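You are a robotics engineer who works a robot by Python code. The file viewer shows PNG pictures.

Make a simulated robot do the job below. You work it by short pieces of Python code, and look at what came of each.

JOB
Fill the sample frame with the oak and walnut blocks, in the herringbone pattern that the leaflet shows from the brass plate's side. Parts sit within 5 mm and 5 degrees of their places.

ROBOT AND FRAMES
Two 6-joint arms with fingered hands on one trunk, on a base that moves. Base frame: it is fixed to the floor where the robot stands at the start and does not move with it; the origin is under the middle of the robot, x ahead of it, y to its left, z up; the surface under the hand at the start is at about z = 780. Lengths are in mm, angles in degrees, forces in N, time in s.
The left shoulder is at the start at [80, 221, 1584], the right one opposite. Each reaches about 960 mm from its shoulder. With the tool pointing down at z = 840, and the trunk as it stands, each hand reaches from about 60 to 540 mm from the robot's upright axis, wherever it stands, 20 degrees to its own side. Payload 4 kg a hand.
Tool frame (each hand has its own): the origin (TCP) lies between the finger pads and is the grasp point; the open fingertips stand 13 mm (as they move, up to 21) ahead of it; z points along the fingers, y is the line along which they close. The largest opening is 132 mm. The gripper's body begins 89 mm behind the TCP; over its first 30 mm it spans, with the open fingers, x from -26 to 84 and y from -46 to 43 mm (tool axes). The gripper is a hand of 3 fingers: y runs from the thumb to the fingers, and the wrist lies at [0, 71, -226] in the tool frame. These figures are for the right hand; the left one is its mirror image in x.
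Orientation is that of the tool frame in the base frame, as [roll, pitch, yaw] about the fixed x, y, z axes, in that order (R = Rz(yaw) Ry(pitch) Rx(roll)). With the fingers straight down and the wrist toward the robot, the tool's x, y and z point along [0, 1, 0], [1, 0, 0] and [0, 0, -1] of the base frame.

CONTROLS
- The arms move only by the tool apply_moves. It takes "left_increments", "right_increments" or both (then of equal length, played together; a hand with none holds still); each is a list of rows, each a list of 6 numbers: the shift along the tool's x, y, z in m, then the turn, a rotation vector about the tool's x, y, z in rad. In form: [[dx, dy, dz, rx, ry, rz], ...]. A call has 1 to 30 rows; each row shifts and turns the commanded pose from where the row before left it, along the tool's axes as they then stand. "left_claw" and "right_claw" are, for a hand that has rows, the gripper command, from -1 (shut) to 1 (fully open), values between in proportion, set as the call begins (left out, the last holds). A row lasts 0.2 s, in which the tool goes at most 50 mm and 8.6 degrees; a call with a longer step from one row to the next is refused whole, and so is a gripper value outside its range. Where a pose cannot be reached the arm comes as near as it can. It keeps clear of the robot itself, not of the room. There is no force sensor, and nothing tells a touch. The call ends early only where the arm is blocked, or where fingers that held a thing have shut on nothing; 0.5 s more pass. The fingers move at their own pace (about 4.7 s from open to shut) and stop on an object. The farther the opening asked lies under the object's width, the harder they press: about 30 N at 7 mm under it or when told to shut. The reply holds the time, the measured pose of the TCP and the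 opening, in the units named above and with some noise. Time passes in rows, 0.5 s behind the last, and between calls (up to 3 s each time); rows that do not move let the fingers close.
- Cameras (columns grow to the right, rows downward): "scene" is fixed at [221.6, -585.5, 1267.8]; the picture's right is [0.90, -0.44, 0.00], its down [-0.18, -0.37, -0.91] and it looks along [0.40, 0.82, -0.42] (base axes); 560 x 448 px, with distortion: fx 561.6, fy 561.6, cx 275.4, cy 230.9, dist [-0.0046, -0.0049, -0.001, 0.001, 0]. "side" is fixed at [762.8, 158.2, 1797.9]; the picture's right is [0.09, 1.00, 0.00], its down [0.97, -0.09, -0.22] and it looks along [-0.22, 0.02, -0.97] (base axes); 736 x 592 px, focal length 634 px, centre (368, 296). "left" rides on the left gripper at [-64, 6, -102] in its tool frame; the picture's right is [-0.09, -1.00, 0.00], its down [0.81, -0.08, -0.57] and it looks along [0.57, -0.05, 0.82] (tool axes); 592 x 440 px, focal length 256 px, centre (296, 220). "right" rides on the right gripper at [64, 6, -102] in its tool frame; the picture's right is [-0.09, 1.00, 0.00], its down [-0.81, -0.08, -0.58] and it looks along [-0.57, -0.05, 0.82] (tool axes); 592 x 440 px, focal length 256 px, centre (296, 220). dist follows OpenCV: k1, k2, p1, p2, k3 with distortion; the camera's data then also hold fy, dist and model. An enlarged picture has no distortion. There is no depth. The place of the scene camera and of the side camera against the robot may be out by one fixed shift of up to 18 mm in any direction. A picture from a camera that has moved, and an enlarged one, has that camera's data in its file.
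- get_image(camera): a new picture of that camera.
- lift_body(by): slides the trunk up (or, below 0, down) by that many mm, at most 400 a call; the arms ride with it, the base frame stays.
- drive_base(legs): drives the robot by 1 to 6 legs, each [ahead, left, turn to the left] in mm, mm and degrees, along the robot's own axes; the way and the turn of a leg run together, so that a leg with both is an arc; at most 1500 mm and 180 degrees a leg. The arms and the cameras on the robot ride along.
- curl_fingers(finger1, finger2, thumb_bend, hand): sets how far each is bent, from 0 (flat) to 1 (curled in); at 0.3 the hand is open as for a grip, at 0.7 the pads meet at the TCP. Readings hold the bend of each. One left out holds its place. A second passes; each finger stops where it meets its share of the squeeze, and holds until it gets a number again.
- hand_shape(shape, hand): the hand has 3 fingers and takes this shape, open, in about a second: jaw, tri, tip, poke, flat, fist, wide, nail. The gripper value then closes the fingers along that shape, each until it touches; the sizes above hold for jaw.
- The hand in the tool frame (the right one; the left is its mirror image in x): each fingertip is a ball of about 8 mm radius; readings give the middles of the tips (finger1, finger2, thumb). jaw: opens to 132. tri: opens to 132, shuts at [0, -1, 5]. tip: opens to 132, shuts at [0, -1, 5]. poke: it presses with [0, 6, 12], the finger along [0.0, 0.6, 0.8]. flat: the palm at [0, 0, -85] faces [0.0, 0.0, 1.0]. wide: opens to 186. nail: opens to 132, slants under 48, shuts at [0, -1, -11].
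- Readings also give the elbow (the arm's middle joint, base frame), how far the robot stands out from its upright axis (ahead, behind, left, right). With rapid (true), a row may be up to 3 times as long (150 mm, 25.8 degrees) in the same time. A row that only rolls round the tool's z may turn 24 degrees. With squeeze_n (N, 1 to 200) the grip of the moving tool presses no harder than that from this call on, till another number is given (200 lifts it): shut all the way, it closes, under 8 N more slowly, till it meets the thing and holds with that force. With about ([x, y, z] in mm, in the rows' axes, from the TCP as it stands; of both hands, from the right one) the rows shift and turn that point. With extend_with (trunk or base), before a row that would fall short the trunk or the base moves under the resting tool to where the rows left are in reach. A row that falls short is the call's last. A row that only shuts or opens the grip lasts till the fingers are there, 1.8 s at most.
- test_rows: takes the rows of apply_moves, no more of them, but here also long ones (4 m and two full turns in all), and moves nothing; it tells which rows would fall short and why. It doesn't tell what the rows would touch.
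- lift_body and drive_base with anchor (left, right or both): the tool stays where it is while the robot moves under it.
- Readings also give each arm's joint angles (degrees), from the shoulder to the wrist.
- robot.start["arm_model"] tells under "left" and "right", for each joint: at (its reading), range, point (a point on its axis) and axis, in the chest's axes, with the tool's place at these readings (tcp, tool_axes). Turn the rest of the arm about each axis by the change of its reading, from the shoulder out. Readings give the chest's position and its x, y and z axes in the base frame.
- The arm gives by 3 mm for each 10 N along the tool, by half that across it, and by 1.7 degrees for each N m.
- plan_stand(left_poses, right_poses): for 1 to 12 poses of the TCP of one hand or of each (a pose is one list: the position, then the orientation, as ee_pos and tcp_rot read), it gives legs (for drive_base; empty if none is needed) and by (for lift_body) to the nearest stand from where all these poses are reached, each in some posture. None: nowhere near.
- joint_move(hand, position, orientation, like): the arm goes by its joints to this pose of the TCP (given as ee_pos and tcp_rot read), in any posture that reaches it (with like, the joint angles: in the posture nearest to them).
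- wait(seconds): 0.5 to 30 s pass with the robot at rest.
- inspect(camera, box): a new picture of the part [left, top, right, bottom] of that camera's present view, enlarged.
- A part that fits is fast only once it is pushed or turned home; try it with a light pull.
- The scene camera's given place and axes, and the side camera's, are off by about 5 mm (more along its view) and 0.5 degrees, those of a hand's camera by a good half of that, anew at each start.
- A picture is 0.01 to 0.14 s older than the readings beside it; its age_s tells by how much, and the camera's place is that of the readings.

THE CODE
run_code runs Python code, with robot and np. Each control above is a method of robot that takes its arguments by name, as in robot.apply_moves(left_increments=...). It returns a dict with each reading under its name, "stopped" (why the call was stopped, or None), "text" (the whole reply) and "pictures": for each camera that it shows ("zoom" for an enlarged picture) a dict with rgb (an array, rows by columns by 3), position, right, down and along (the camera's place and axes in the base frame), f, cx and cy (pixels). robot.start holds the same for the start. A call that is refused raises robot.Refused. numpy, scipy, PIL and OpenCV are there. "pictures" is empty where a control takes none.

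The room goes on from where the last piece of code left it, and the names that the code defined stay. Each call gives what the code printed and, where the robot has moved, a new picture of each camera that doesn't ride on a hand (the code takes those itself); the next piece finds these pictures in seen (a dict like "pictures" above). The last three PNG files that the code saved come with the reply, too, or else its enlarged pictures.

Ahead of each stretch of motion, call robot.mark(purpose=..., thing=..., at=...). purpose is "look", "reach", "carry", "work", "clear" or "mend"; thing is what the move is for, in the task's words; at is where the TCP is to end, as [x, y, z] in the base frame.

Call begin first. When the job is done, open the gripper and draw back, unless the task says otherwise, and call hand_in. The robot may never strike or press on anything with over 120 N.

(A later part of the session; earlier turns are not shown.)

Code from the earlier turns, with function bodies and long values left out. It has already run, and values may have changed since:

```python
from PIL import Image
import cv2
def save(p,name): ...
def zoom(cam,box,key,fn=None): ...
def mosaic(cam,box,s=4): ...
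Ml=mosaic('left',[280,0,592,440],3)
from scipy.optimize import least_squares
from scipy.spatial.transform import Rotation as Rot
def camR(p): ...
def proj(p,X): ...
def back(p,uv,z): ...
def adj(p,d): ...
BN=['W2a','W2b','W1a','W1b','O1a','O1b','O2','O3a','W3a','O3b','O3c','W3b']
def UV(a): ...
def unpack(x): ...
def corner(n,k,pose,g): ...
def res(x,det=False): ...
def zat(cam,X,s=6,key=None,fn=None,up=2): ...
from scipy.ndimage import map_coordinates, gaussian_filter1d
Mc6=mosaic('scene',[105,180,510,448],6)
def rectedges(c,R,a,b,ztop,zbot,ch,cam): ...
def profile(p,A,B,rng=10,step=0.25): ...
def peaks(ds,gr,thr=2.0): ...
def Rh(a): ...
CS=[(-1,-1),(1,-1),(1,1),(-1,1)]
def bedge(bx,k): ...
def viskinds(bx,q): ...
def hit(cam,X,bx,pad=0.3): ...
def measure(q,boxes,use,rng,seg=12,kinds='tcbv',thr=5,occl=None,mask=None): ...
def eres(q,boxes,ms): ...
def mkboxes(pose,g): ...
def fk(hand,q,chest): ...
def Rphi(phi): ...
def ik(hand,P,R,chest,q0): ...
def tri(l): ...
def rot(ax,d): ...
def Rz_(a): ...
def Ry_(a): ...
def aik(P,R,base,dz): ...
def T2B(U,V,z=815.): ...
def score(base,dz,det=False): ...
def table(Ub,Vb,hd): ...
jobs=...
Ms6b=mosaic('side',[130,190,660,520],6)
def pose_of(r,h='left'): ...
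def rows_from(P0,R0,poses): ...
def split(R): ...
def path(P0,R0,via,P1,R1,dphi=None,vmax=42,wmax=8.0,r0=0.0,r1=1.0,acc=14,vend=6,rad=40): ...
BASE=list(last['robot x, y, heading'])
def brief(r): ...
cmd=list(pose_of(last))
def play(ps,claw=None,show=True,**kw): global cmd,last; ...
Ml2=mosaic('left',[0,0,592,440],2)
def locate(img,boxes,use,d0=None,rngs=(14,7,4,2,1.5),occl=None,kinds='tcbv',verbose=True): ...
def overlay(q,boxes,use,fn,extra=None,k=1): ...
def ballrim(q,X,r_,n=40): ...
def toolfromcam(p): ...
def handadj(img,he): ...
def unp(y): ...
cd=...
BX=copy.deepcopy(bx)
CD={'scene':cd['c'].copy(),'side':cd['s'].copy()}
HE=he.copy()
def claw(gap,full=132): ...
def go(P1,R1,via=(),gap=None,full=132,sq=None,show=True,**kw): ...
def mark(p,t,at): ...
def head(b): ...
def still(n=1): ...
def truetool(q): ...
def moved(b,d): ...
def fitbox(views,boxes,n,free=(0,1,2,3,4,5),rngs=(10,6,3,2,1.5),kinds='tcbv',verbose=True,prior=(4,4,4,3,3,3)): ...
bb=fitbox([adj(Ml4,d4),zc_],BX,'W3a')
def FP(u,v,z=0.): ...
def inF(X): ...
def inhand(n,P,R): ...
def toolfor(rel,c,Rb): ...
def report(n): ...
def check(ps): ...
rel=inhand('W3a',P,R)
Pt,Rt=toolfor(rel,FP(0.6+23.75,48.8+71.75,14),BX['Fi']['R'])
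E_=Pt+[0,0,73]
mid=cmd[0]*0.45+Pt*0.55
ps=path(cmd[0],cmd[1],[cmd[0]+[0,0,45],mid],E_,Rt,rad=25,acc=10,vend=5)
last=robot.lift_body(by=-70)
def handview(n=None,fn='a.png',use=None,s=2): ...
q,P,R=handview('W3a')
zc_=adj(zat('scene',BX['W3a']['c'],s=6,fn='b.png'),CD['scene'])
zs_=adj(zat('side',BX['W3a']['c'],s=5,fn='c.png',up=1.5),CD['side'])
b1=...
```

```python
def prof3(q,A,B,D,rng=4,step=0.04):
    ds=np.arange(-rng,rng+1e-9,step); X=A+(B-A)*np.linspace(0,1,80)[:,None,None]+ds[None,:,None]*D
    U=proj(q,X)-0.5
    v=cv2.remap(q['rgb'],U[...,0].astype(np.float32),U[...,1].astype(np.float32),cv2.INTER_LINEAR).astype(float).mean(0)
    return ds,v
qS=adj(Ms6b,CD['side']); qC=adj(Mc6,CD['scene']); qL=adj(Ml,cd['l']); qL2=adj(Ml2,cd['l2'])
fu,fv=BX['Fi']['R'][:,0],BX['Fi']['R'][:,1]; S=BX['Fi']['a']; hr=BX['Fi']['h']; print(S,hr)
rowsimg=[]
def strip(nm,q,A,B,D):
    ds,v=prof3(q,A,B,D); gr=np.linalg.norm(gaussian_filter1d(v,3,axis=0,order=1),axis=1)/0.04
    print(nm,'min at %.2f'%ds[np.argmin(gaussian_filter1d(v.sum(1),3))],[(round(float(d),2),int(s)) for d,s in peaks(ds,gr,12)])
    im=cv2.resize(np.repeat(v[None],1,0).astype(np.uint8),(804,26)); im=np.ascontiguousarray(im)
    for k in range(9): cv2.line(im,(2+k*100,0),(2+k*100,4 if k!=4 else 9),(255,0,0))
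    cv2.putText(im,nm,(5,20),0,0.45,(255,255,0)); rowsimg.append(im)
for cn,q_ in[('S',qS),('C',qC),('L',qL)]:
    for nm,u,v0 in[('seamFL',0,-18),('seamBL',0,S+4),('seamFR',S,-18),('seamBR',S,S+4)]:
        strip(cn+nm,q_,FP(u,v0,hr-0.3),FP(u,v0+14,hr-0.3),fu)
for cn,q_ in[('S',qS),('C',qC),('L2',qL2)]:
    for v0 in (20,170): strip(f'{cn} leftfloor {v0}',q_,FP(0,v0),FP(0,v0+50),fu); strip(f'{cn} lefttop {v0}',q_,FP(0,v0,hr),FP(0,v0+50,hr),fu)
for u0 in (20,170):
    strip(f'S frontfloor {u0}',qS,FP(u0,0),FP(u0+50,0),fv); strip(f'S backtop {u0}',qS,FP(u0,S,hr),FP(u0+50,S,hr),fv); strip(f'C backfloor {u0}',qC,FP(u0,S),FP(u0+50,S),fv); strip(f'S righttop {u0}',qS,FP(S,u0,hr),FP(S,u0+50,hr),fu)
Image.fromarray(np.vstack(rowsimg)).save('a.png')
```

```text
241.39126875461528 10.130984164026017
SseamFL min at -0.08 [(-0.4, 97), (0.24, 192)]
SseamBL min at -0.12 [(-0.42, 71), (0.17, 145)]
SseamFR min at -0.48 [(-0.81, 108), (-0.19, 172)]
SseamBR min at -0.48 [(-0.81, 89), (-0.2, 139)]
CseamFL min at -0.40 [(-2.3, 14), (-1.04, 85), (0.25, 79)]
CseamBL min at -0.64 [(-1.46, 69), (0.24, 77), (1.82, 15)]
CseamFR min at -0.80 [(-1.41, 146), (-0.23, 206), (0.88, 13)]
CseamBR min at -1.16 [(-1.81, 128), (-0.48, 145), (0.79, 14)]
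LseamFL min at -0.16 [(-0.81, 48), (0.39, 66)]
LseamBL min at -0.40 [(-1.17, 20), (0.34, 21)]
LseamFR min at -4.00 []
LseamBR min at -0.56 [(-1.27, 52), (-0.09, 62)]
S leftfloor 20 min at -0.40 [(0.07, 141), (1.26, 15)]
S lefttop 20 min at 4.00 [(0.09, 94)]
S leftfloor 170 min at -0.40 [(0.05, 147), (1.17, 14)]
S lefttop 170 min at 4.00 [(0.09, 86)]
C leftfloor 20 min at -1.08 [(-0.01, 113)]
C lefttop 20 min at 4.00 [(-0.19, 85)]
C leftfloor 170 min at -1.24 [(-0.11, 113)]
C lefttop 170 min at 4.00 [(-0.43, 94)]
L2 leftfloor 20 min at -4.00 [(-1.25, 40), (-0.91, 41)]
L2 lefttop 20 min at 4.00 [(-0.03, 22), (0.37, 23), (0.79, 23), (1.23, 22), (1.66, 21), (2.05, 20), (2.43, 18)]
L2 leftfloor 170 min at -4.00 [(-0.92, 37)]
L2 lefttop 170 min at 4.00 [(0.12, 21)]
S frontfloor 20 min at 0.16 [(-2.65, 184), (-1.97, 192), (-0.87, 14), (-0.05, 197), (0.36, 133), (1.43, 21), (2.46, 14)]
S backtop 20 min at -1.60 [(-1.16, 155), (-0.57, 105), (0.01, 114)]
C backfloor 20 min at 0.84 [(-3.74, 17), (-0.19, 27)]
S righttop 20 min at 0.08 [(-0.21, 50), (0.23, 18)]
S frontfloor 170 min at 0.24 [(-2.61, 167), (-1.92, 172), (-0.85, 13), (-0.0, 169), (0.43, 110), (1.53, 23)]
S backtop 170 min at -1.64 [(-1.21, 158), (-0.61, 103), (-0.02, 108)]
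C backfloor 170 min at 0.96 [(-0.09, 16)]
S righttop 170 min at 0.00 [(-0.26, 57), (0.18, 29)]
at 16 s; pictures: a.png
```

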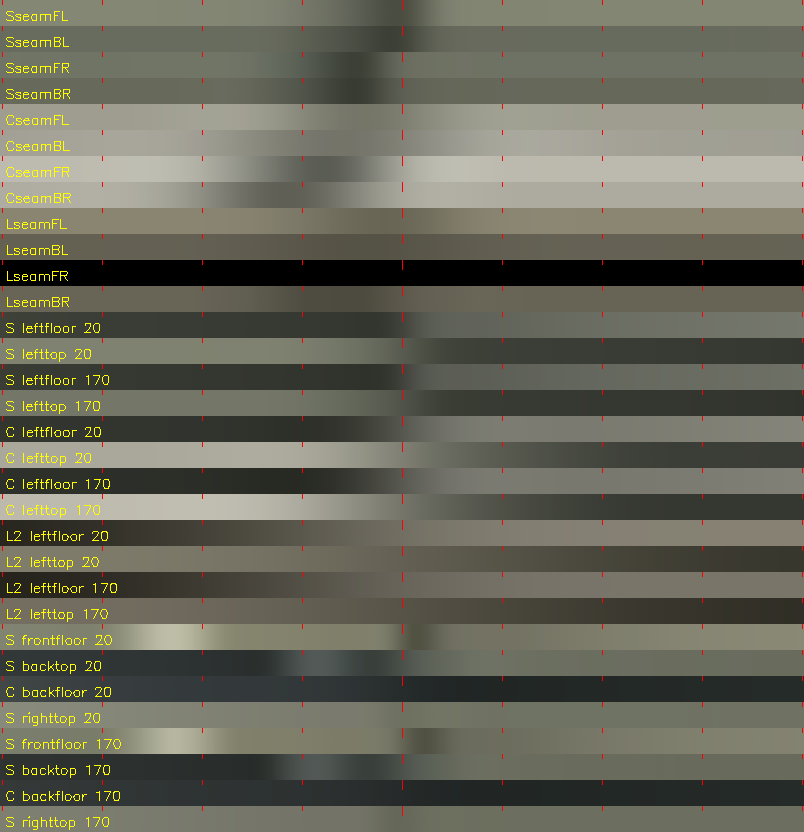

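```python
S=241.0
def FP(u,v,z=0.):
    f=BX['Fi']; return f['c']+f['R']@np.array([u-f['a']/2,v+0.2-f['b']/2,z])
def inF(X):
    f=BX['Fi']; return (np.asarray(X)-f['c'])@f['R']+[f['a']/2,f['b']/2-0.2,0]
def snapR(n,tilt=(0,0),yaw=0):
    k=round((head(BX[n])-head(BX['Fi']))/90); F=BX['Fi']['R']
    return F@Rot.from_rotvec(np.radians([tilt[0],tilt[1],0])).as_matrix()@Rz_(90*k+yaw)
def blockto(n,uvz,via=(),tilt=(0,0),yaw=0,vmax=6,**kw):
    """move the hand so that the held block (as last measured) goes to frame coords uvz"""
    rl=inhand(n,cmd[0],cmd[1]); Rb=snapR(n,tilt,yaw); Pt,Rt=toolfor(rl,FP(*uvz),Rb)
    a=dict(vmax=vmax,acc=2,vend=2,rad=2,r1=0.4); a.update(kw)
    go(Pt,Rt,via=[toolfor(rl,FP(*w),Rb)[0] for w in via],**a)
    BX[n].update(c=FP(*uvz),R=Rb)
def fixedviews(X,show=True,ss=6):
    return [adj(zat('scene',X,s=6,fn='b.png' if show else None),CD['scene']),adj(zat('side',np.array(X)-[0,-9,0],s=ss,fn='c.png' if show else None,up=1.5),CD['side'])]
def see(n,flat=False,show=True,extra=[],**kw):
    global VW
    VW=fixedviews(BX[n]['c']+[0,0,9],show)+extra
    if flat:
        c=inF(BX[n]['c']); BX[n].update(c=FP(c[0],c[1],0),R=Rh(head(BX[n])))
    BX[n]=fitbox(VW,BX,n,free=(0,1,5) if flat else range(6),**kw); report(n)
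report('W3a')
blockto('W3a',(0.8+23.75,48.7+71.75,7),via=[(0.8+23.75,48.7+71.75,14.5)])
see('W3a')
```

```text
W3a centre [ 22.94 121.24  16.69] yaw -0.06 corners FL,FR,BR,BL [[-0.86, 49.53, 16.67], [46.6, 49.48, 16.44], [46.74, 192.95, 16.71], [-0.72, 192.99, 16.95]]
t 17.7 stop None P [548.7 525.3 814.2] phi 21.90 tilt [ 0.2 -0.1  0. ] gap 143.5 tips [[-11.6, 78.5, 2.7], [12.4, 78.0, 2.7], [0.5, -79.9, 1.2]] q [83.1, 31.5, 0.0, 34.8, -19.5, -101.5, -28.8] chest z 1513.3
  err [-0.46  0.46  0.58] [-0.01  0.25 -0.2 ]
fit W3a [-1.02  0.26 -0.25 -0.18  0.29  0.03] b0:5/-0.3 b1:19/-1.0 c0:2/0.7 c1:19/0.0 t0:3/0.6 t1:19/0.1 t2:5/-0.5 t3:18/-0.0 v1:1/-0.9 v2:1/-1.1 | b1:16/0.0 c0:5/-0.1 c1:6/-0.0 c2:4/-0.2 t0:2/-0.2 t2:3/-0.7
W3a centre [ 23.93 119.6    6.75] yaw 0.03 corners FL,FR,BR,BL [[0.24, 47.85, 7.14], [47.7, 47.88, 7.19], [47.62, 191.34, 6.36], [0.15, 191.31, 6.31]]
at 18 s; pictures: scene, side, b.png, c.png
```

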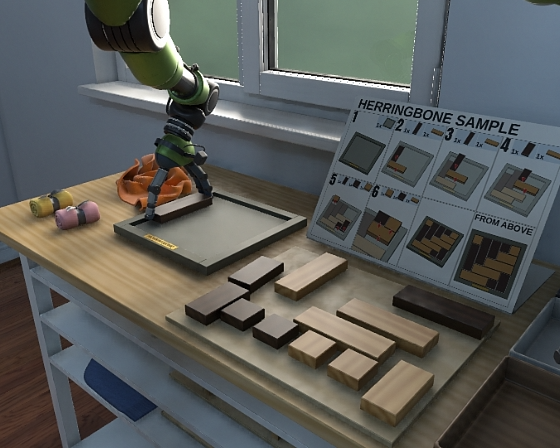

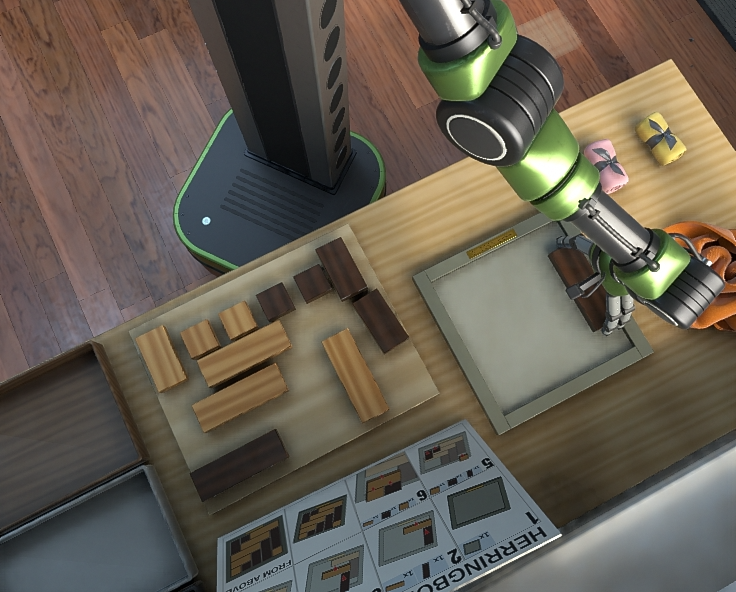

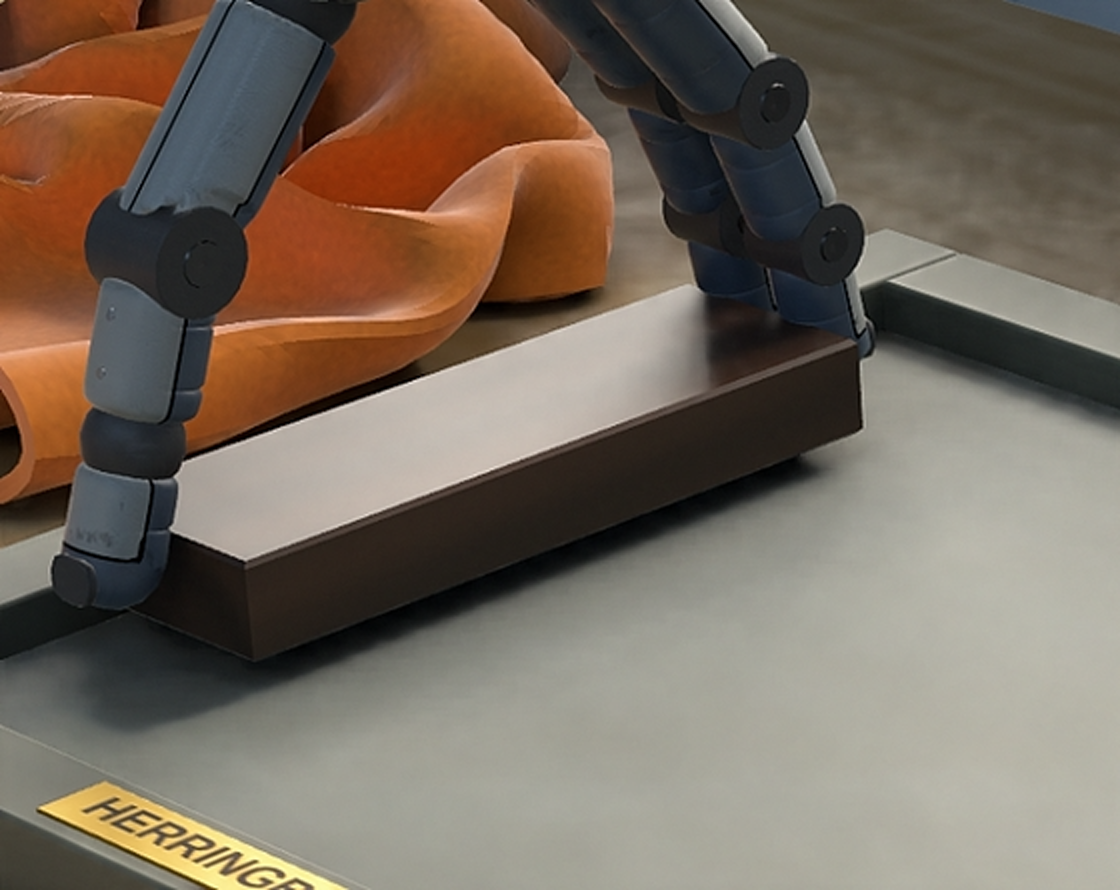

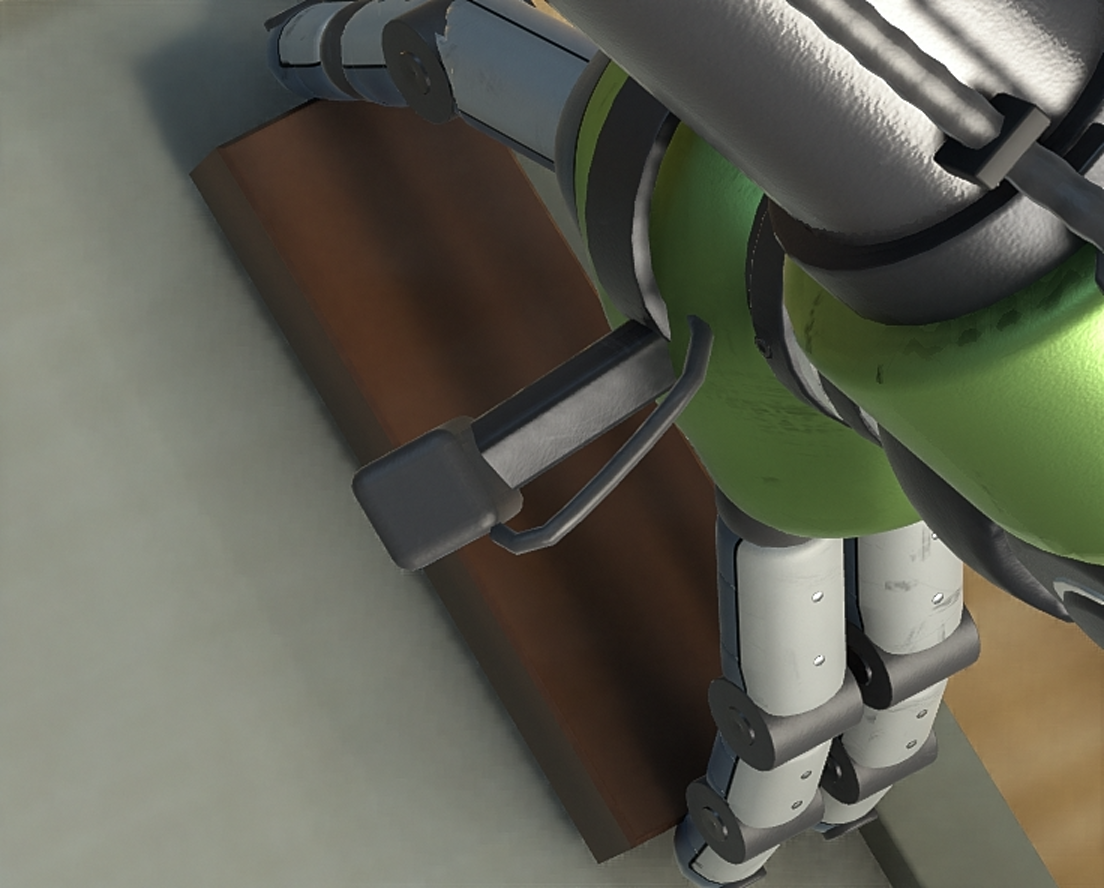

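```python
blockto('W3a',(0.35+23.75,48.7+71.75,0.4))
see('W3a',show=False)
Image.new('RGB',(8,8)).save('a.png')
```

```text
t 18.7 stop None P [548.2 527.3 809.1] phi 22.00 tilt [-0.4 -0.2 -0. ] gap 143.5 tips [[-11.6, 78.5, 2.7], [12.4, 78.0, 2.7], [0.5, -79.9, 1.2]] q [83.2, 32.5, 0.0, 32.2, -19.2, -99.4, -28.2] chest z 1513.4
  err [-1.74  2.35  1.83] [-0.06 -0.06 -0.07]
fit W3a [0.59 0.43 2.09 1.95 0.64 0.05] b0:4/-1.1 b1:15/-1.4 c0:3/-1.0 c1:19/0.1 t0:3/-1.5 t1:18/0.0 t2:1/1.0 t3:18/-0.2 v1:1/-0.1 v2:1/-0.0 | b1:17/-0.0 c0:4/0.2 c2:3/-0.2 t0:4/0.3 t2:2/0.6
W3a centre [ 23.92 121.16   2.49] yaw 0.05 corners FL,FR,BR,BL [[0.26, 49.41, 3.17], [47.7, 49.45, 1.47], [47.58, 192.92, 1.82], [0.14, 192.87, 3.51]]
at 19 s; pictures: scene, side, a.png
```

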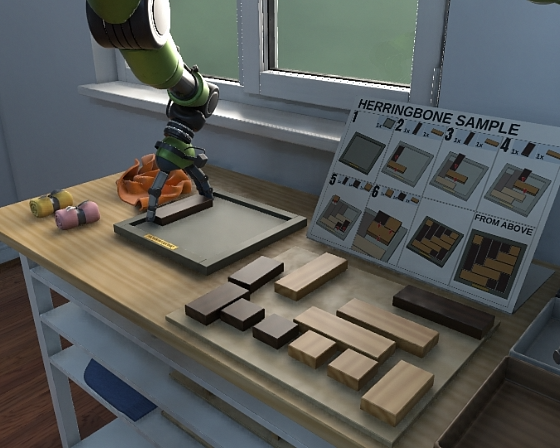

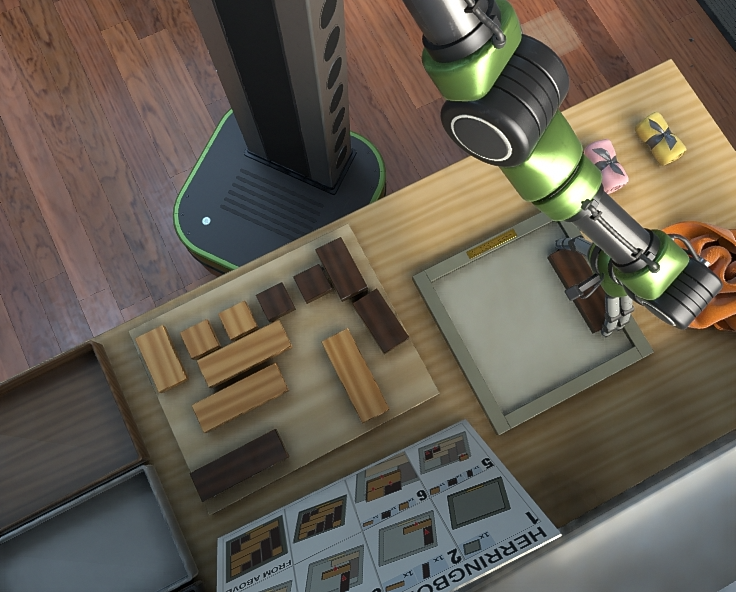

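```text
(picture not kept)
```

```python
def framecheck(update=False):
    m=mosaic('side',[405,195,660,440],4); q=adj(m,CD['side']); m2=mosaic('scene',[105,185,315,285],4); q2=adj(m2,CD['scene'])
    d=np.zeros(6)
    for rng in (5,2.5,1.5):
        B=dict(BX); B['Fo']=moved(BX['Fo'],d); B['Fi']=moved(BX['Fi'],d)
        ms=[measure(v,B,['Fo','Fi'],rng,occl=BN,thr=8) for v in(q,q2)]
        def f(v):
            dd=np.zeros(6); dd[[0,1,5]]=v; B={k:moved(BX[k],dd) for k in('Fo','Fi')}
            return np.r_[eres(q,B,ms[0]),eres(q2,B,ms[1])]/0.6
        d[[0,1,5]]=least_squares(f,d[[0,1,5]],loss='cauchy').x
    print('frame moved (u,v,yaw)',(d[:3]@BX['Fi']['R'])[:2],round(d[5],3),[len(m) for m in ms])
    if update:
        for k in('Fo','Fi'): BX[k]=moved(BX[k],d)
    return q,q2
framecheck()
q,P,R=handview('W3a')
see('W3a')
```

```text
frame moved (u,v,yaw) [-0.16 -0.  ] 0.007 [140, 213]
locate 30 med 0.04 [ 2.55  2.37 -2.25 -0.04 -0.31 -0.55]
true-cmd [-0.58  2.4   0.59] [-0.07 -0.05 -0.02]
fit W3a [-0.15 -0.06  0.02  0.04  0.05  0.01] b0:4/-0.5 b1:17/-1.5 c0:3/-1.0 c1:19/0.1 t0:3/-1.4 t1:19/0.0 t2:1/0.8 t3:18/-0.2 v1:1/-0.4 v2:1/-0.3 | b1:17/-0.0 c0:4/0.9 c2:5/0.1 t0:4/0.9 t2:3/0.0
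W3a centre [ 23.92 121.     2.52] yaw 0.06 corners FL,FR,BR,BL [[0.27, 49.24, 3.25], [47.71, 49.29, 1.51], [47.57, 192.75, 1.79], [0.13, 192.7, 3.53]]
at 19 s; pictures: a.png, b.png, c.png
```

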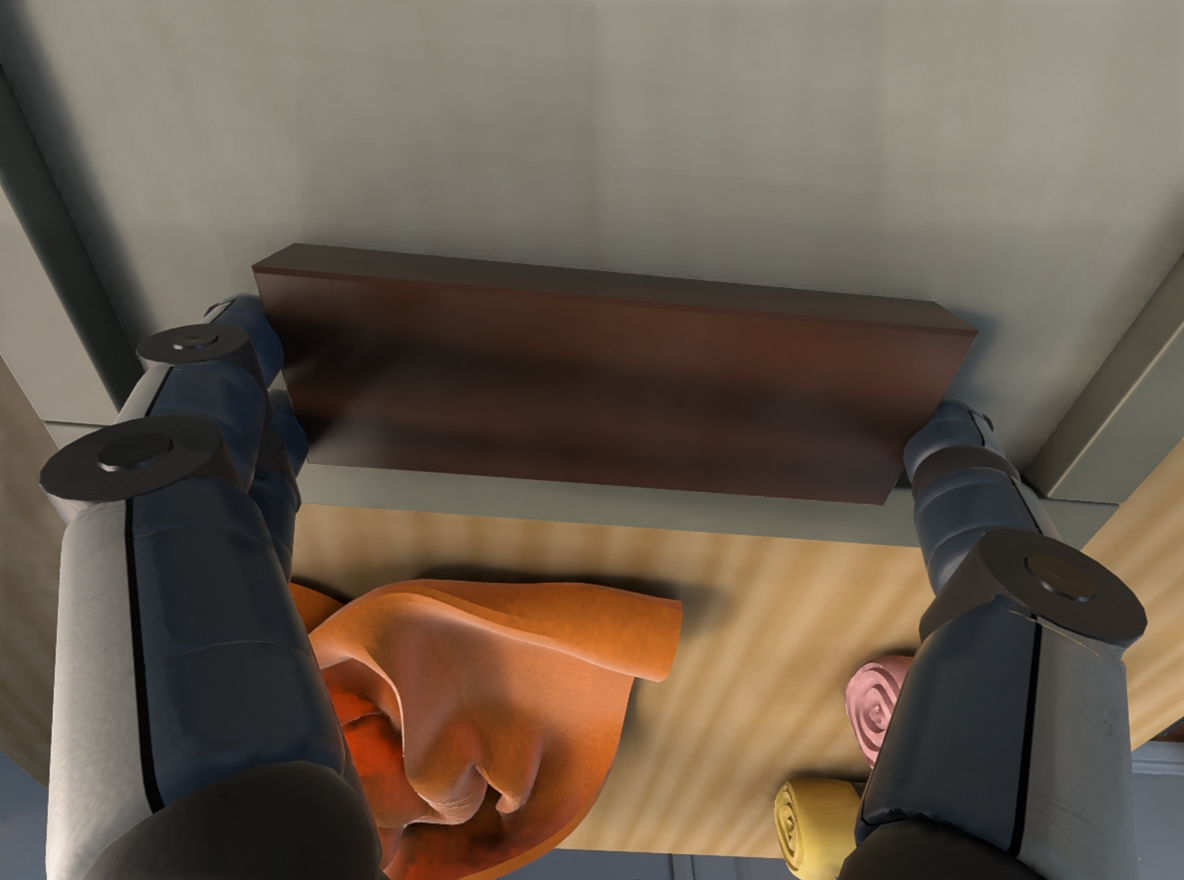

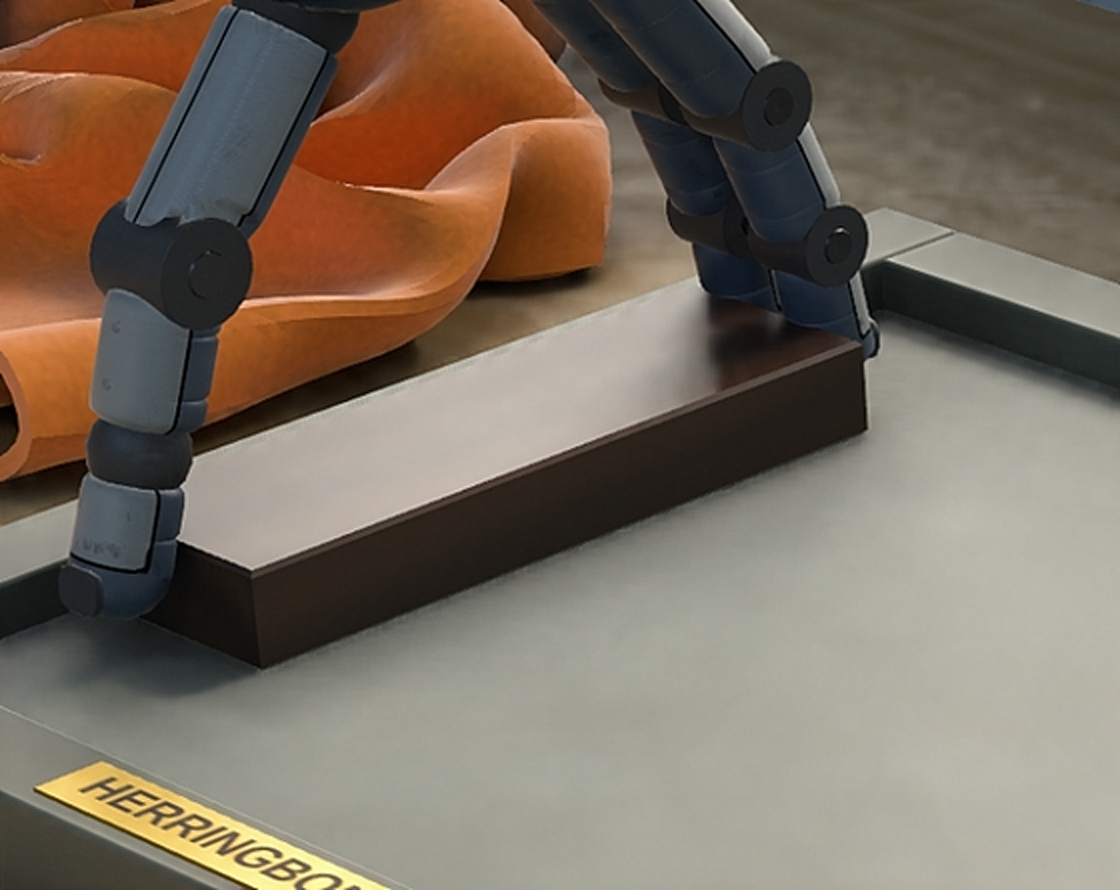

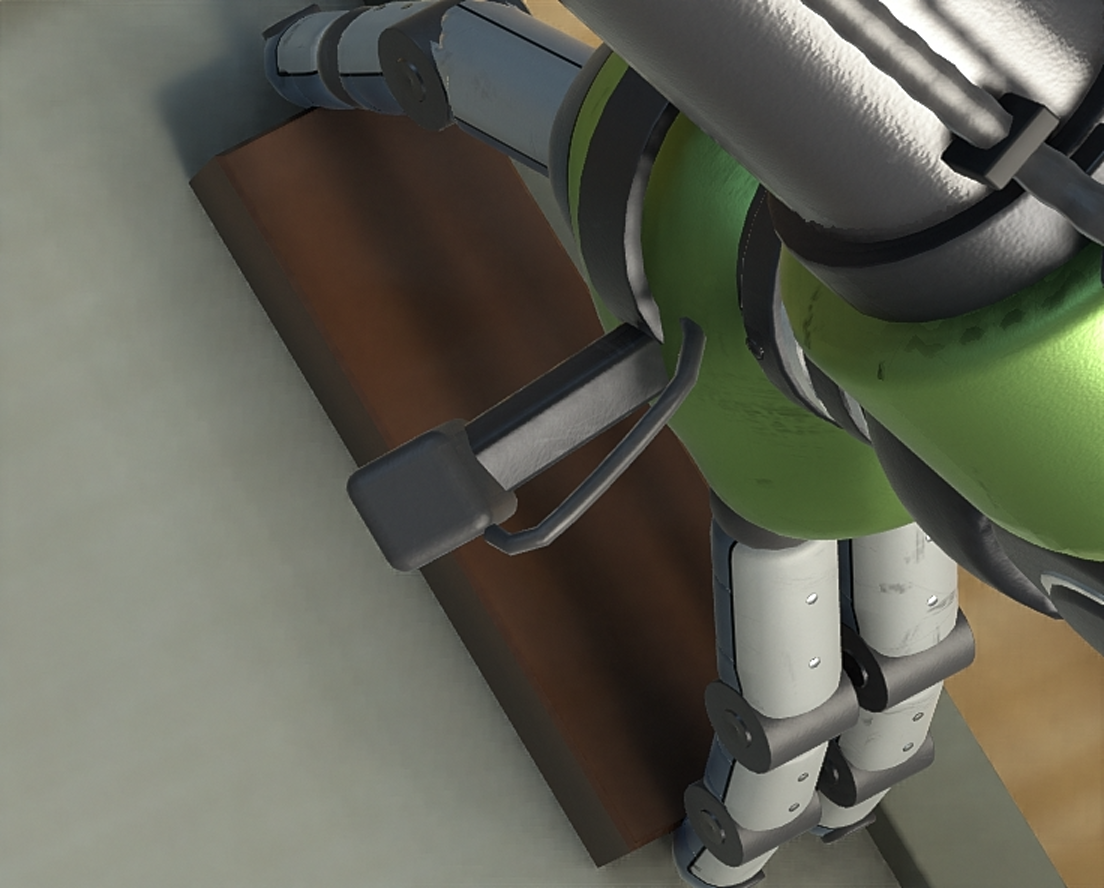

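```python
print(aik(cmd[0],cmd[1],BASE,last['chest position'][2]-1583.6), last['left_joint angles'])
print(aik(E_,Rt,BASE,0),[83.1, 29.6, 0.0, 40.0, -19.8, -103.9, -29.7])
print(last['text'])
print(cmd[0],split(cmd[1])[0],np.degrees(split(cmd[1])[1]))
tt=robot.test_rows(left_increments=[[0,0,0,0,0,0]]); print(tt)
print(cmd[0]+np.array(last['left_fingertips'])@cmd[1].T)
```

```text
(array([ 83.08,  33.71,   0.  ,  28.83, -19.23, -97.77, -27.37]), np.float64(2.3648874101427673)) [83.2, 32.5, 0.0, 32.2, -19.2, -99.4, -28.2]
(array([  83.1 ,   30.73,    0.  ,   37.18,  -19.85, -102.94,  -29.14]), np.float64(6.541334505394442)) [83.1, 29.6, 0.0, 40.0, -19.8, -103.9, -29.7]
t: 18.7
left_ee_pos: [548.2, 527.3, 809.1]
left_tcp_rot: [179.6, 0.2, 112.0]
left_finger_gap: 143.5
left_shape: wide
left_bend: [0.27, 0.27, 0.31]
left_fingertips: [[-11.6, 78.5, 2.7], [12.4, 78.0, 2.7], [0.5, -79.9, 1.2]]
left_joint angles: [83.2, 32.5, 0.0, 32.2, -19.2, -99.4, -28.2]
left_elbow: [433.8, 314.5, 1217.7]
right_ee_pos: [648.4, -409.0, 1005.9]
right_tcp_rot: [-179.8, 0.1, 59.8]
right_finger_gap: 131.9
right_shape: jaw
right_bend: [0.3, 0.3, 0.3]
right_fingertips: [[11.7, 73.9, 4.9], [-12.1, 73.9, 5.3], [-0.3, -75.0, 4.1]]
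right_joint angles: [-13.0, 60.0, 0.0, 15.0, 9.1, -114.1, 13.8]
right_elbow: [401.5, -349.7, 1358.0]
left joints allow a turn about the tool's z of: [140.0, -210.0]
trunk travel left (down, up): [-766.0, 74.0]
robot x, y, heading: [115.6, -19.9, -30.2]
stands out: [791.0, 290.0, 807.0, 304.0]
chest position: [118.6, -18.2, 1513.4]
chest axes: [[0.8645, -0.5026, -0.0024], [0.5026, 0.8645, -0.0018], [0.003, 0.0004, 1.0]]
[549.94 524.95 807.27] 22.067050851615146 [-0.37 -0.13  0.  ]
{'stopped': None, 'text': 'every row is in reach\nleft fingertips at the last pose, as now bent (base frame): [[626.0, 543.0, 805.0], [617.0, 565.0, 805.0], [475.0, 495.0, 806.0]]', 'every row is in reach': '', 'left fingertips at the last pose, as now bent (base frame)': [[626.0, 543.0, 805.0], [617.0, 565.0, 805.0], [475.0, 495.0, 806.0]], 'pictures': {}}
[[627.07 543.7  805.1 ]
 [617.59 565.75 805.05]
 [475.72 495.4  805.56]]
at 19 s; pictures: scene, side
```

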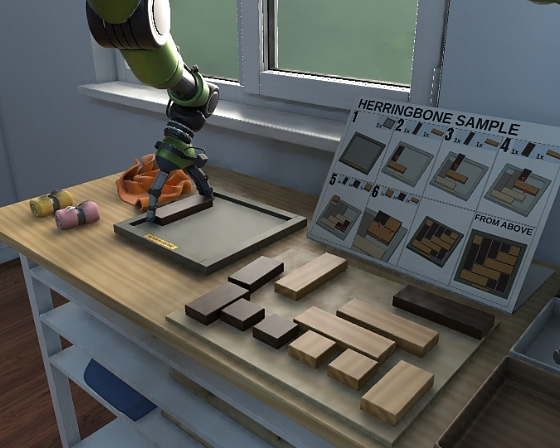

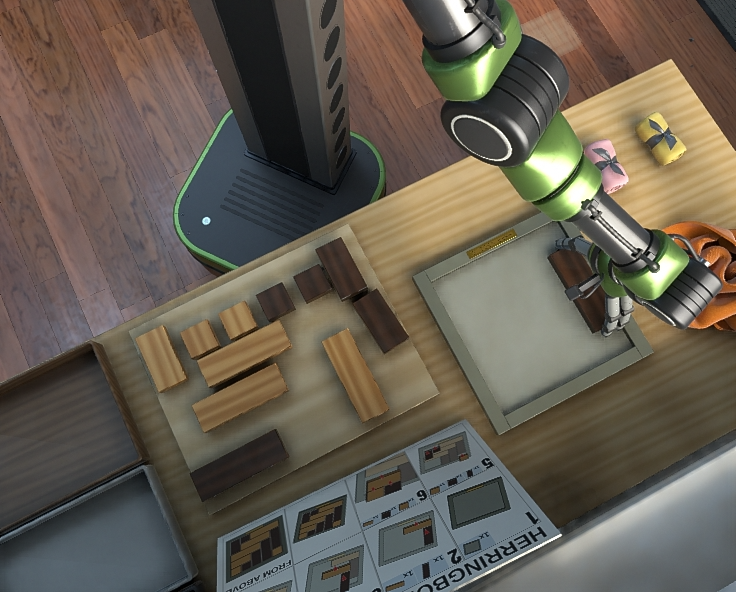

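```python
def joint(n,M_=None,fv=None,show=True,rngs=(12,7,4,2.5,1.5),use=None,s=3):
    global rel,HV,FV,TP
    if M_ is None: M_=mosaic('left',[0,0,592,440],s)
    HV=M_; h0=handadj(M_,HE); dc=h0.copy(); db=np.zeros(6)
    use=use or [k for k in BX if k!=n]
    def state(dc,db):
        q=adj(M_,dc); P,R=truetool(q); B=dict(BX); B[n]=moved(dict(BX[n],c=P+R@rel[0],R=R@rel[1]),db); return q,B
    q,B=state(dc,db)
    if fv is None: fv=fixedviews(B[n]['c']+[0,0,9],show)
    FV=fv
    for rng in rngs:
        q,B=state(dc,db); th=6 if rng>5 else 3
        ms=[measure(q,B,[n],rng,seg=7,occl=BN,thr=th),measure(q,B,use,rng,seg=9,occl=BN,thr=th+1)]+[measure(v,B,[n],min(rng,6),seg=7,occl=BN,thr=th+1) for v in fv]
        def f(v):
            q,B=state(v[:6],v[6:]); sg=max(0.4,rng/4)
            r=np.concatenate([eres(c,B,m)/sg*w for c,m,w in zip([q,q]+fv,ms,[0.7,0.7,1,1])])
            return np.r_[np.sign(r)*np.sqrt(np.log1p(r*r))*0.7,(v[:6]-h0)/[.9,.9,.9,.08,.08,.08],v[6:]/[.6,.6,.6,.6,.6,.6]]
        v=least_squares(f,np.r_[dc,db],max_nfev=30).x; dc,db=v[:6],v[6:]
    q,B=state(dc,db); o=[]
    for c,m in zip([q]+fv,[ms[0]]+ms[2:]):
        e=eres(c,B,m); o.append(' '.join(f"{k}:{sum(mm[1]==k for mm in m)}/{np.median([v for v,mm in zip(e,m) if mm[1]==k]):.1f}" for k in sorted(set(mm[1] for mm in m))))
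    P,R=truetool(q); F=BX['Fi']['R']; TP=(P,R,q)
    print('cam dev',dc-h0,'slip',db,'env',len(ms[1]),np.median(np.abs(eres(q,B,ms[1]))).round(2)); print('  ',' | '.join(o))
    print('   true-cmd (uvz)',(P-cmd[0])@F,np.degrees(Rot.from_matrix(R@cmd[1].T).as_rotvec())@F)
    BX[n]=B[n]; rel=inhand(n,P,R); report(n)
    print('   tips (uvz)',inF(P+np.array(last['left_fingertips'])@R.T).round(1).tolist())
    Image.fromarray(cv2.resize(M_['rgb'],(1036,770),interpolation=cv2.INTER_AREA)).save('a.png')
    return q
q=joint('W3a',show=False)
```

```text
cam dev [ 0.81 -0.38  0.31 -0.01 -0.01 -0.05] slip [ 0.28  0.05 -0.15  0.21  0.3   0.03] env 42 0.24
   b1:19/0.2 c1:19/-0.0 c3:15/1.5 t1:6/-0.0 v1:1/-0.1 v2:1/1.5 | b0:5/0.7 b1:19/-0.6 c0:4/0.3 c1:19/0.1 t0:3/0.2 t1:19/0.1 t2:5/-0.7 t3:11/-0.0 v1:1/-0.5 v2:1/-0.6 | b1:17/0.0 c0:4/-0.1 c1:5/-0.1 c2:3/0.2 t0:3/-0.1 t2:2/0.5
   true-cmd (uvz) [-2.35  0.44  0.57] [-0.02  0.01  0.06]
W3a centre [ 23.83 121.12   1.39] yaw 0.11 corners FL,FR,BR,BL [[0.24, 49.34, 1.42], [47.7, 49.44, 1.34], [47.42, 192.9, 1.35], [-0.05, 192.81, 1.43]]
   tips (uvz) [[31.2, 200.0, 14.5], [7.2, 199.4, 14.4], [19.8, 41.5, 15.0]]
at 19 s; pictures: a.png
```

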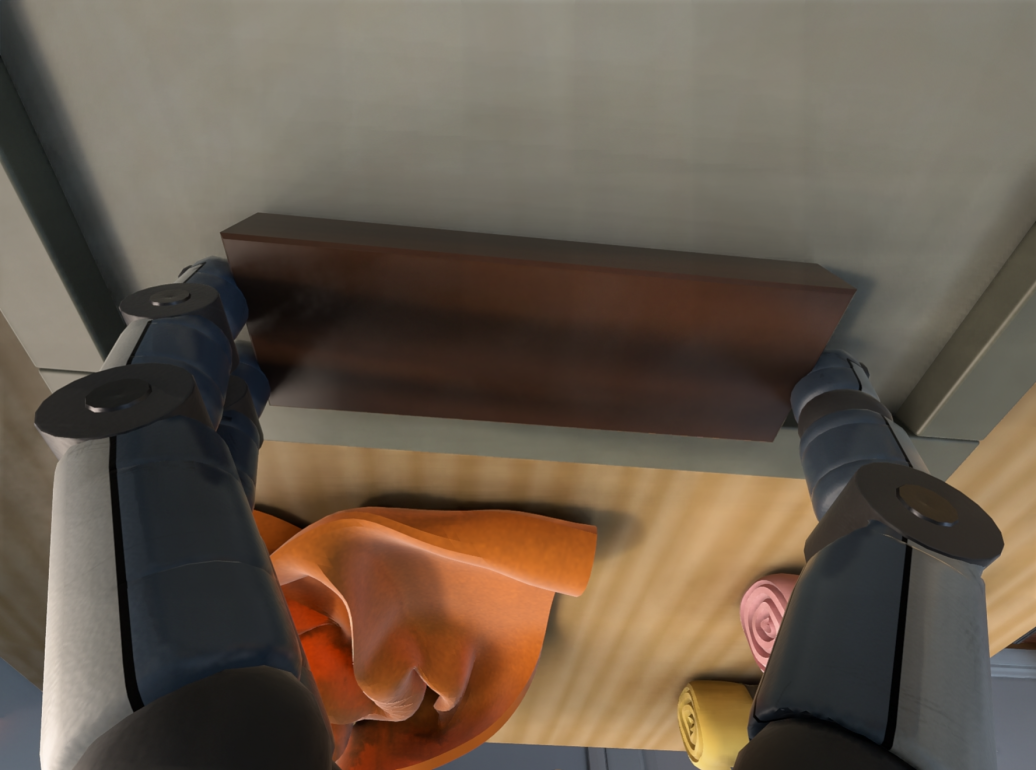

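```python
F=BX['Fi']['R']
play([(cmd[0]+F@[0.15,-0.45,-1.0],cmd[1])])
q=joint('W3a',show=False)
mark('clear','long walnut block',cmd[0]+[0,0,45])
play(still(1),claw=claw(154,186))
q=joint('W3a',show=True)
```

```text
t 19.1 stop None P [548.1 527.1 808.9] phi 21.90 tilt [-0.3 -0.1 -0. ] gap 143.5 tips [[-11.6, 78.5, 2.7], [12.4, 78.0, 2.7], [0.5, -79.9, 1.2]] q [83.1, 32.6, 0.0, 31.9, -19.2, -99.3, -28.1] chest z 1513.3
  err [-1.48  2.45  2.63] [-0.    0.07 -0.17]
cam dev [ 0.85 -0.29  0.3  -0.02  0.01 -0.05] slip [ 0.02  0.08 -0.07  0.    0.04  0.01] env 42 0.21
   b1:19/0.1 c1:19/-0.0 c3:18/1.3 t1:5/0.0 v1:1/0.1 v2:1/0.9 | b0:5/0.6 b1:19/-0.6 c0:4/0.3 c1:19/0.1 t0:3/0.1 t1:19/0.1 t2:5/-0.5 t3:9/-0.2 v0:1/-0.7 v1:1/-0.7 v2:1/-1.2 | b1:17/0.0 c0:4/-0.1 c1:5/-0.1 c2:3/-0.0 t0:3/-0.1 t2:2/0.4
   true-cmd (uvz) [-2.41  0.74  1.39] [-0.13  0.02  0.02]
W3a centre [ 23.86 120.99   1.13] yaw 0.09 corners FL,FR,BR,BL [[0.23, 49.22, 1.36], [47.7, 49.29, 1.26], [47.48, 192.76, 0.9], [0.01, 192.69, 1.0]]
   tips (uvz) [[31.4, 199.8, 14.1], [7.4, 199.2, 14.1], [19.8, 41.4, 14.9]]
t 20.6 stop None P [549.1 525.6 805.3] phi 22.00 tilt [-0.4 -0.2 -0. ] gap 151.7 tips [[-12.2, 84.8, -1.2], [11.8, 85.5, -1.7], [-0.4, -86.3, -1.7]] q [83.2, 32.4, 0.0, 31.8, -19.1, -99.0, -28.1] chest z 1513.3
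  err [-0.48  0.95 -0.97] [-0.06 -0.06 -0.07]
cam dev [ 0.82  1.19  0.45 -0.05 -0.07  0.01] slip [-0.26  0.12  1.59 -0.06 -0.01 -0.1 ] env 42 0.28
   b1:19/0.2 c1:18/-0.1 c3:19/0.4 t1:5/-0.1 v1:1/0.5 v2:1/0.0 | b0:5/0.9 b1:19/-0.6 c0:1/0.5 c1:19/0.1 t0:3/0.5 t1:18/0.1 t2:3/-0.5 t3:8/-0.5 v1:1/-0.5 v2:1/-0.5 | b1:17/0.1 c0:4/-0.4 c1:5/-0.2 c2:5/-0.0 t0:3/-0.4 t2:2/-0.2
   true-cmd (uvz) [-1.77  0.33 -0.25] [ 0.03 -0.13 -0.01]
W3a centre [ 24.33 120.43   1.09] yaw -0.04 corners FL,FR,BR,BL [[0.55, 48.71, 1.06], [48.01, 48.68, 1.14], [48.11, 192.14, 1.12], [0.64, 192.17, 1.05]]
   tips (uvz) [[32.6, 205.7, 16.7], [8.6, 206.3, 17.1], [21.4, 34.5, 15.9]]
at 21 s; pictures: scene, side, b.png, c.png, a.png
```

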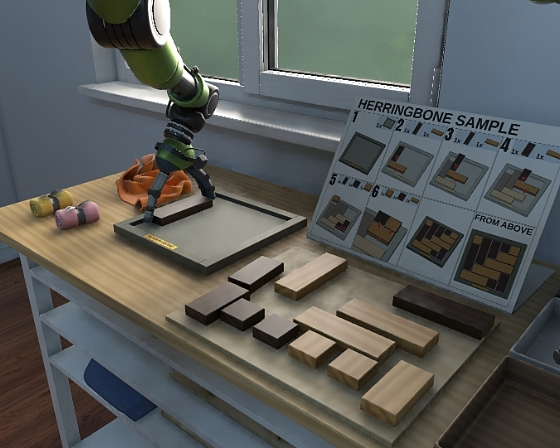

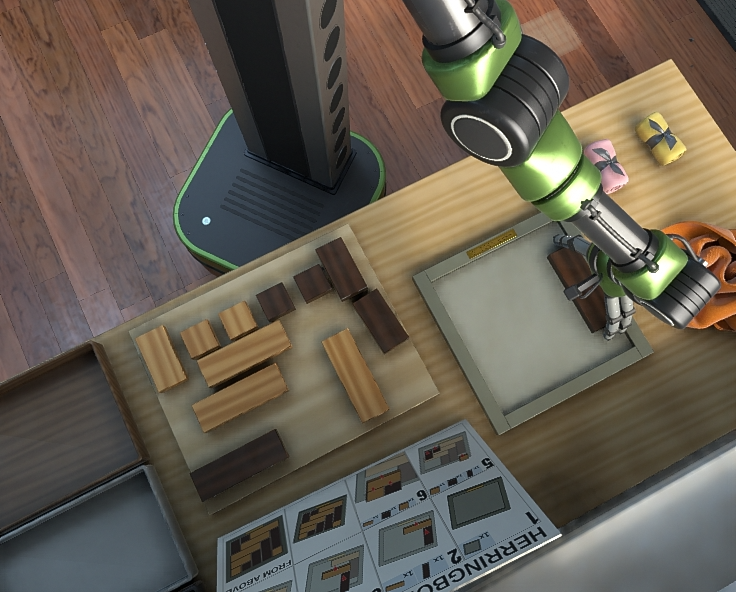

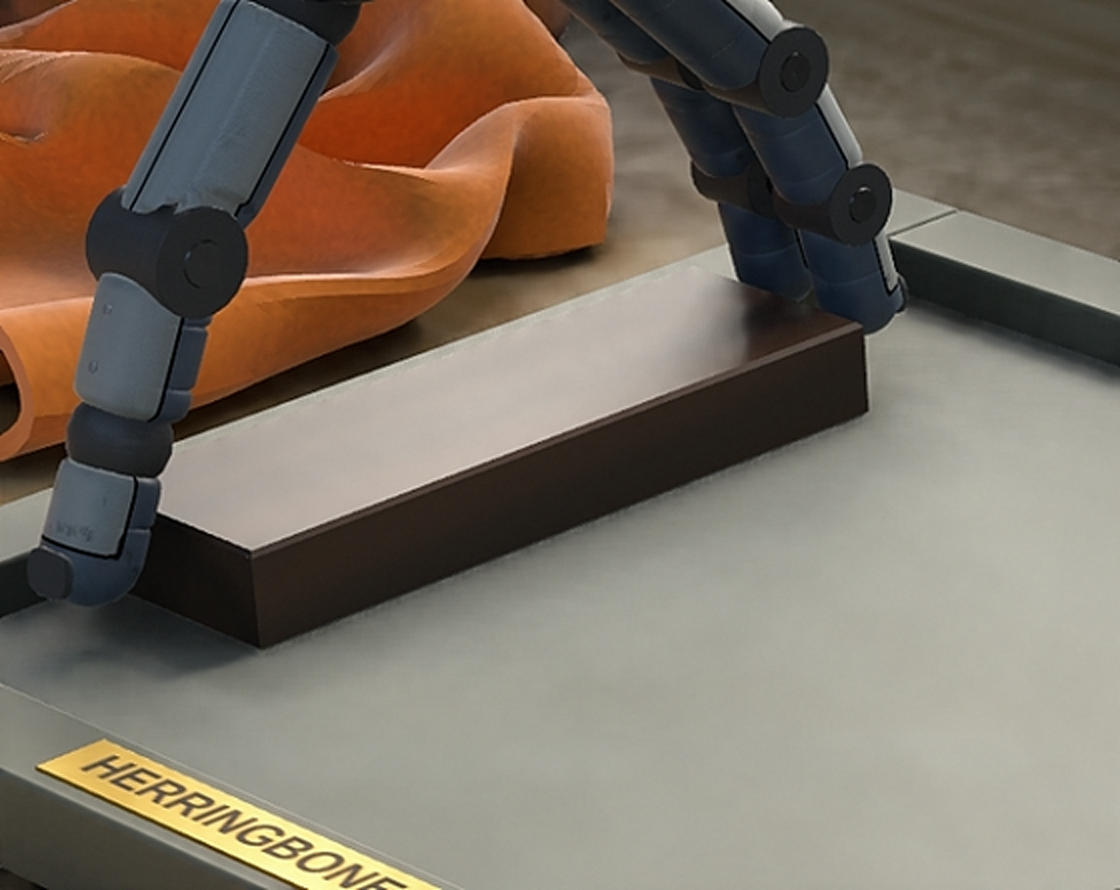

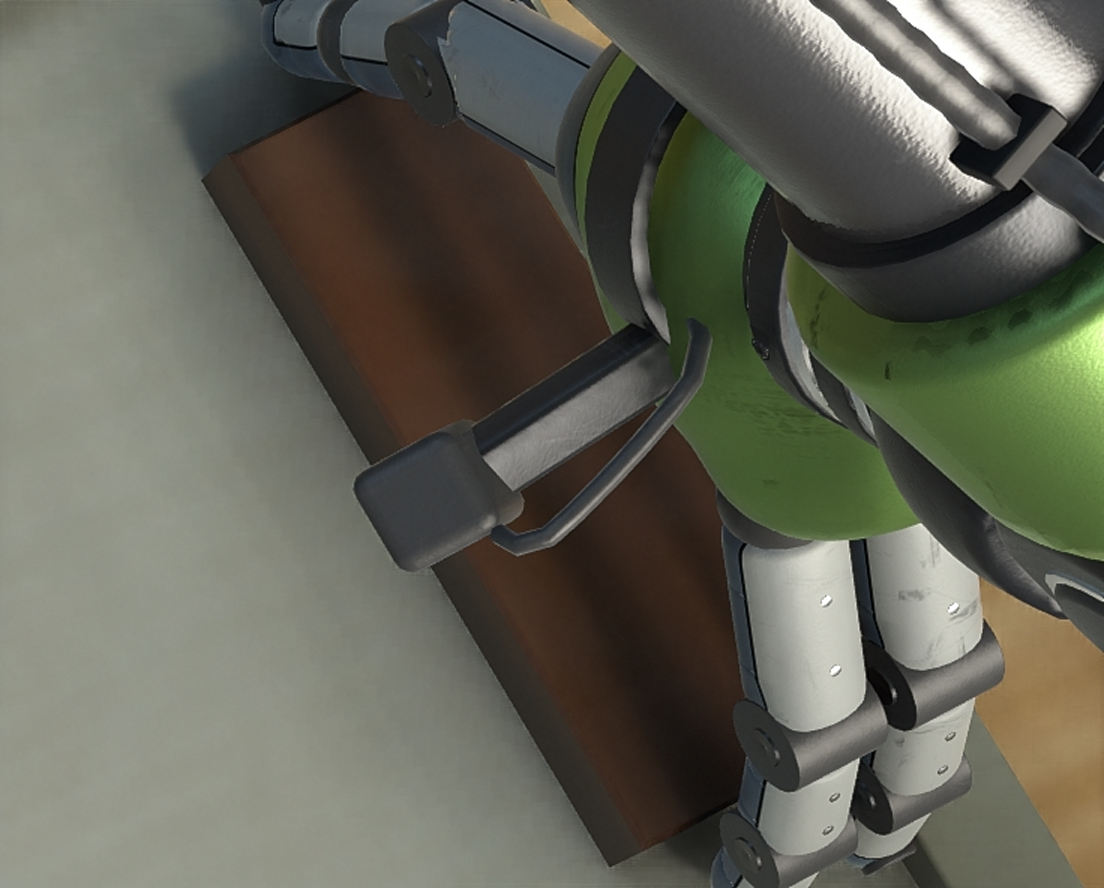

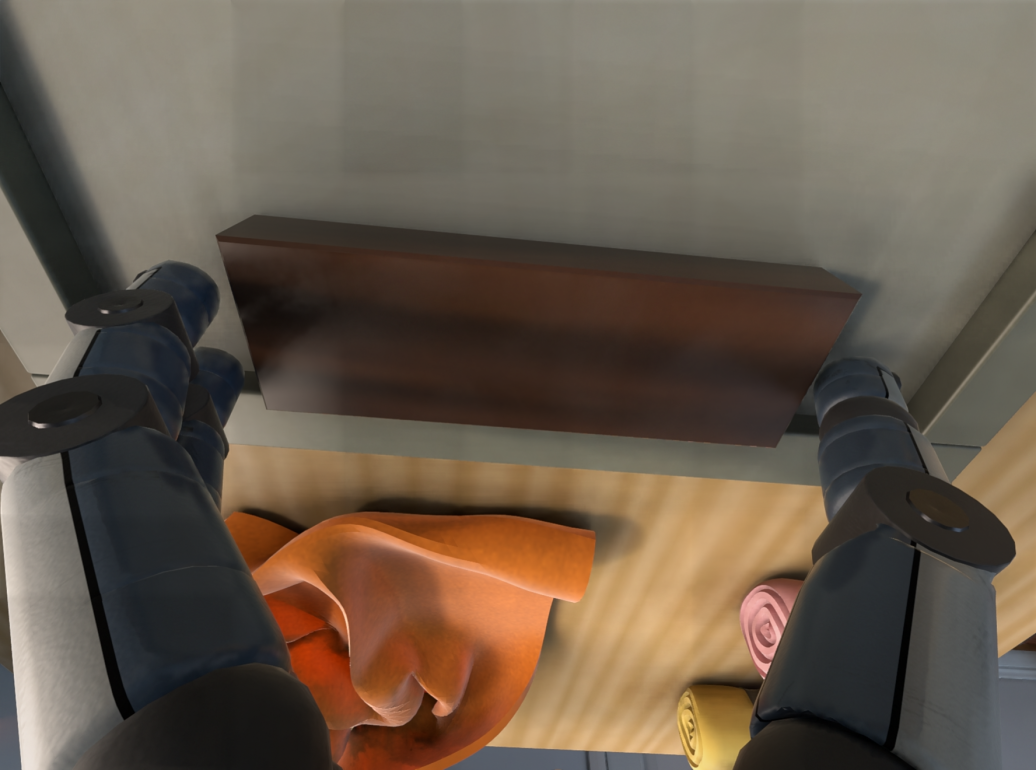

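```python
def FP(u,v,z=0.):
    f=BX['Fi']; return f['c']+f['R']@np.array([u-f['a']/2,v+0.2-f['b']/2,z+1.08])
def inF(X):
    f=BX['Fi']; return (np.asarray(X)-f['c'])@f['R']+[f['a']/2,f['b']/2-0.2,-1.08]
def Rt_(phi,tx=0,ty=0): return Rphi(phi)@Rot.from_rotvec(np.radians([tx,ty,0])).as_matrix()
def margins(ps):
    dz=last['chest position'][2]-1584; m=[round(float(aik(p_,r_,BASE,dz)[1])) for p_,r_ in ps]; print(len(ps),'rows, margins',m); return min(m)
b=BX['O3b']; G=b['c'].copy(); G[2]=806.0; RG=Rt_(head(b)+90,-0.6)
print((RG@[0,80,0])[2])
ps=path(cmd[0],cmd[1],[np.r_[cmd[0][:2],848],np.r_[G[:2],850]],np.r_[G[:2],826],RG,rad=22,r0=0.1,r1=0.9,acc=10,vend=5)
assert margins(ps)>-4
mark('reach','long oak block',G)
play(ps)
q,P,R=handview()
see('W3a',flat=True,show=False)
```

```text
0.8377427292996633
20 rows, margins [4, 8, 5, 0, -4, -7, -9, -8, -6, -2, 3, 10, 18, 28, 37, 38, 37, 36, 35, 34]
Traceback (most recent call last):
  File "code35", line 12, in <module>
    assert margins(ps)>-4
           ^^^^^^^^^^^^^^
AssertionError
at 21 s; pictures: none, as the robot has not moved
```

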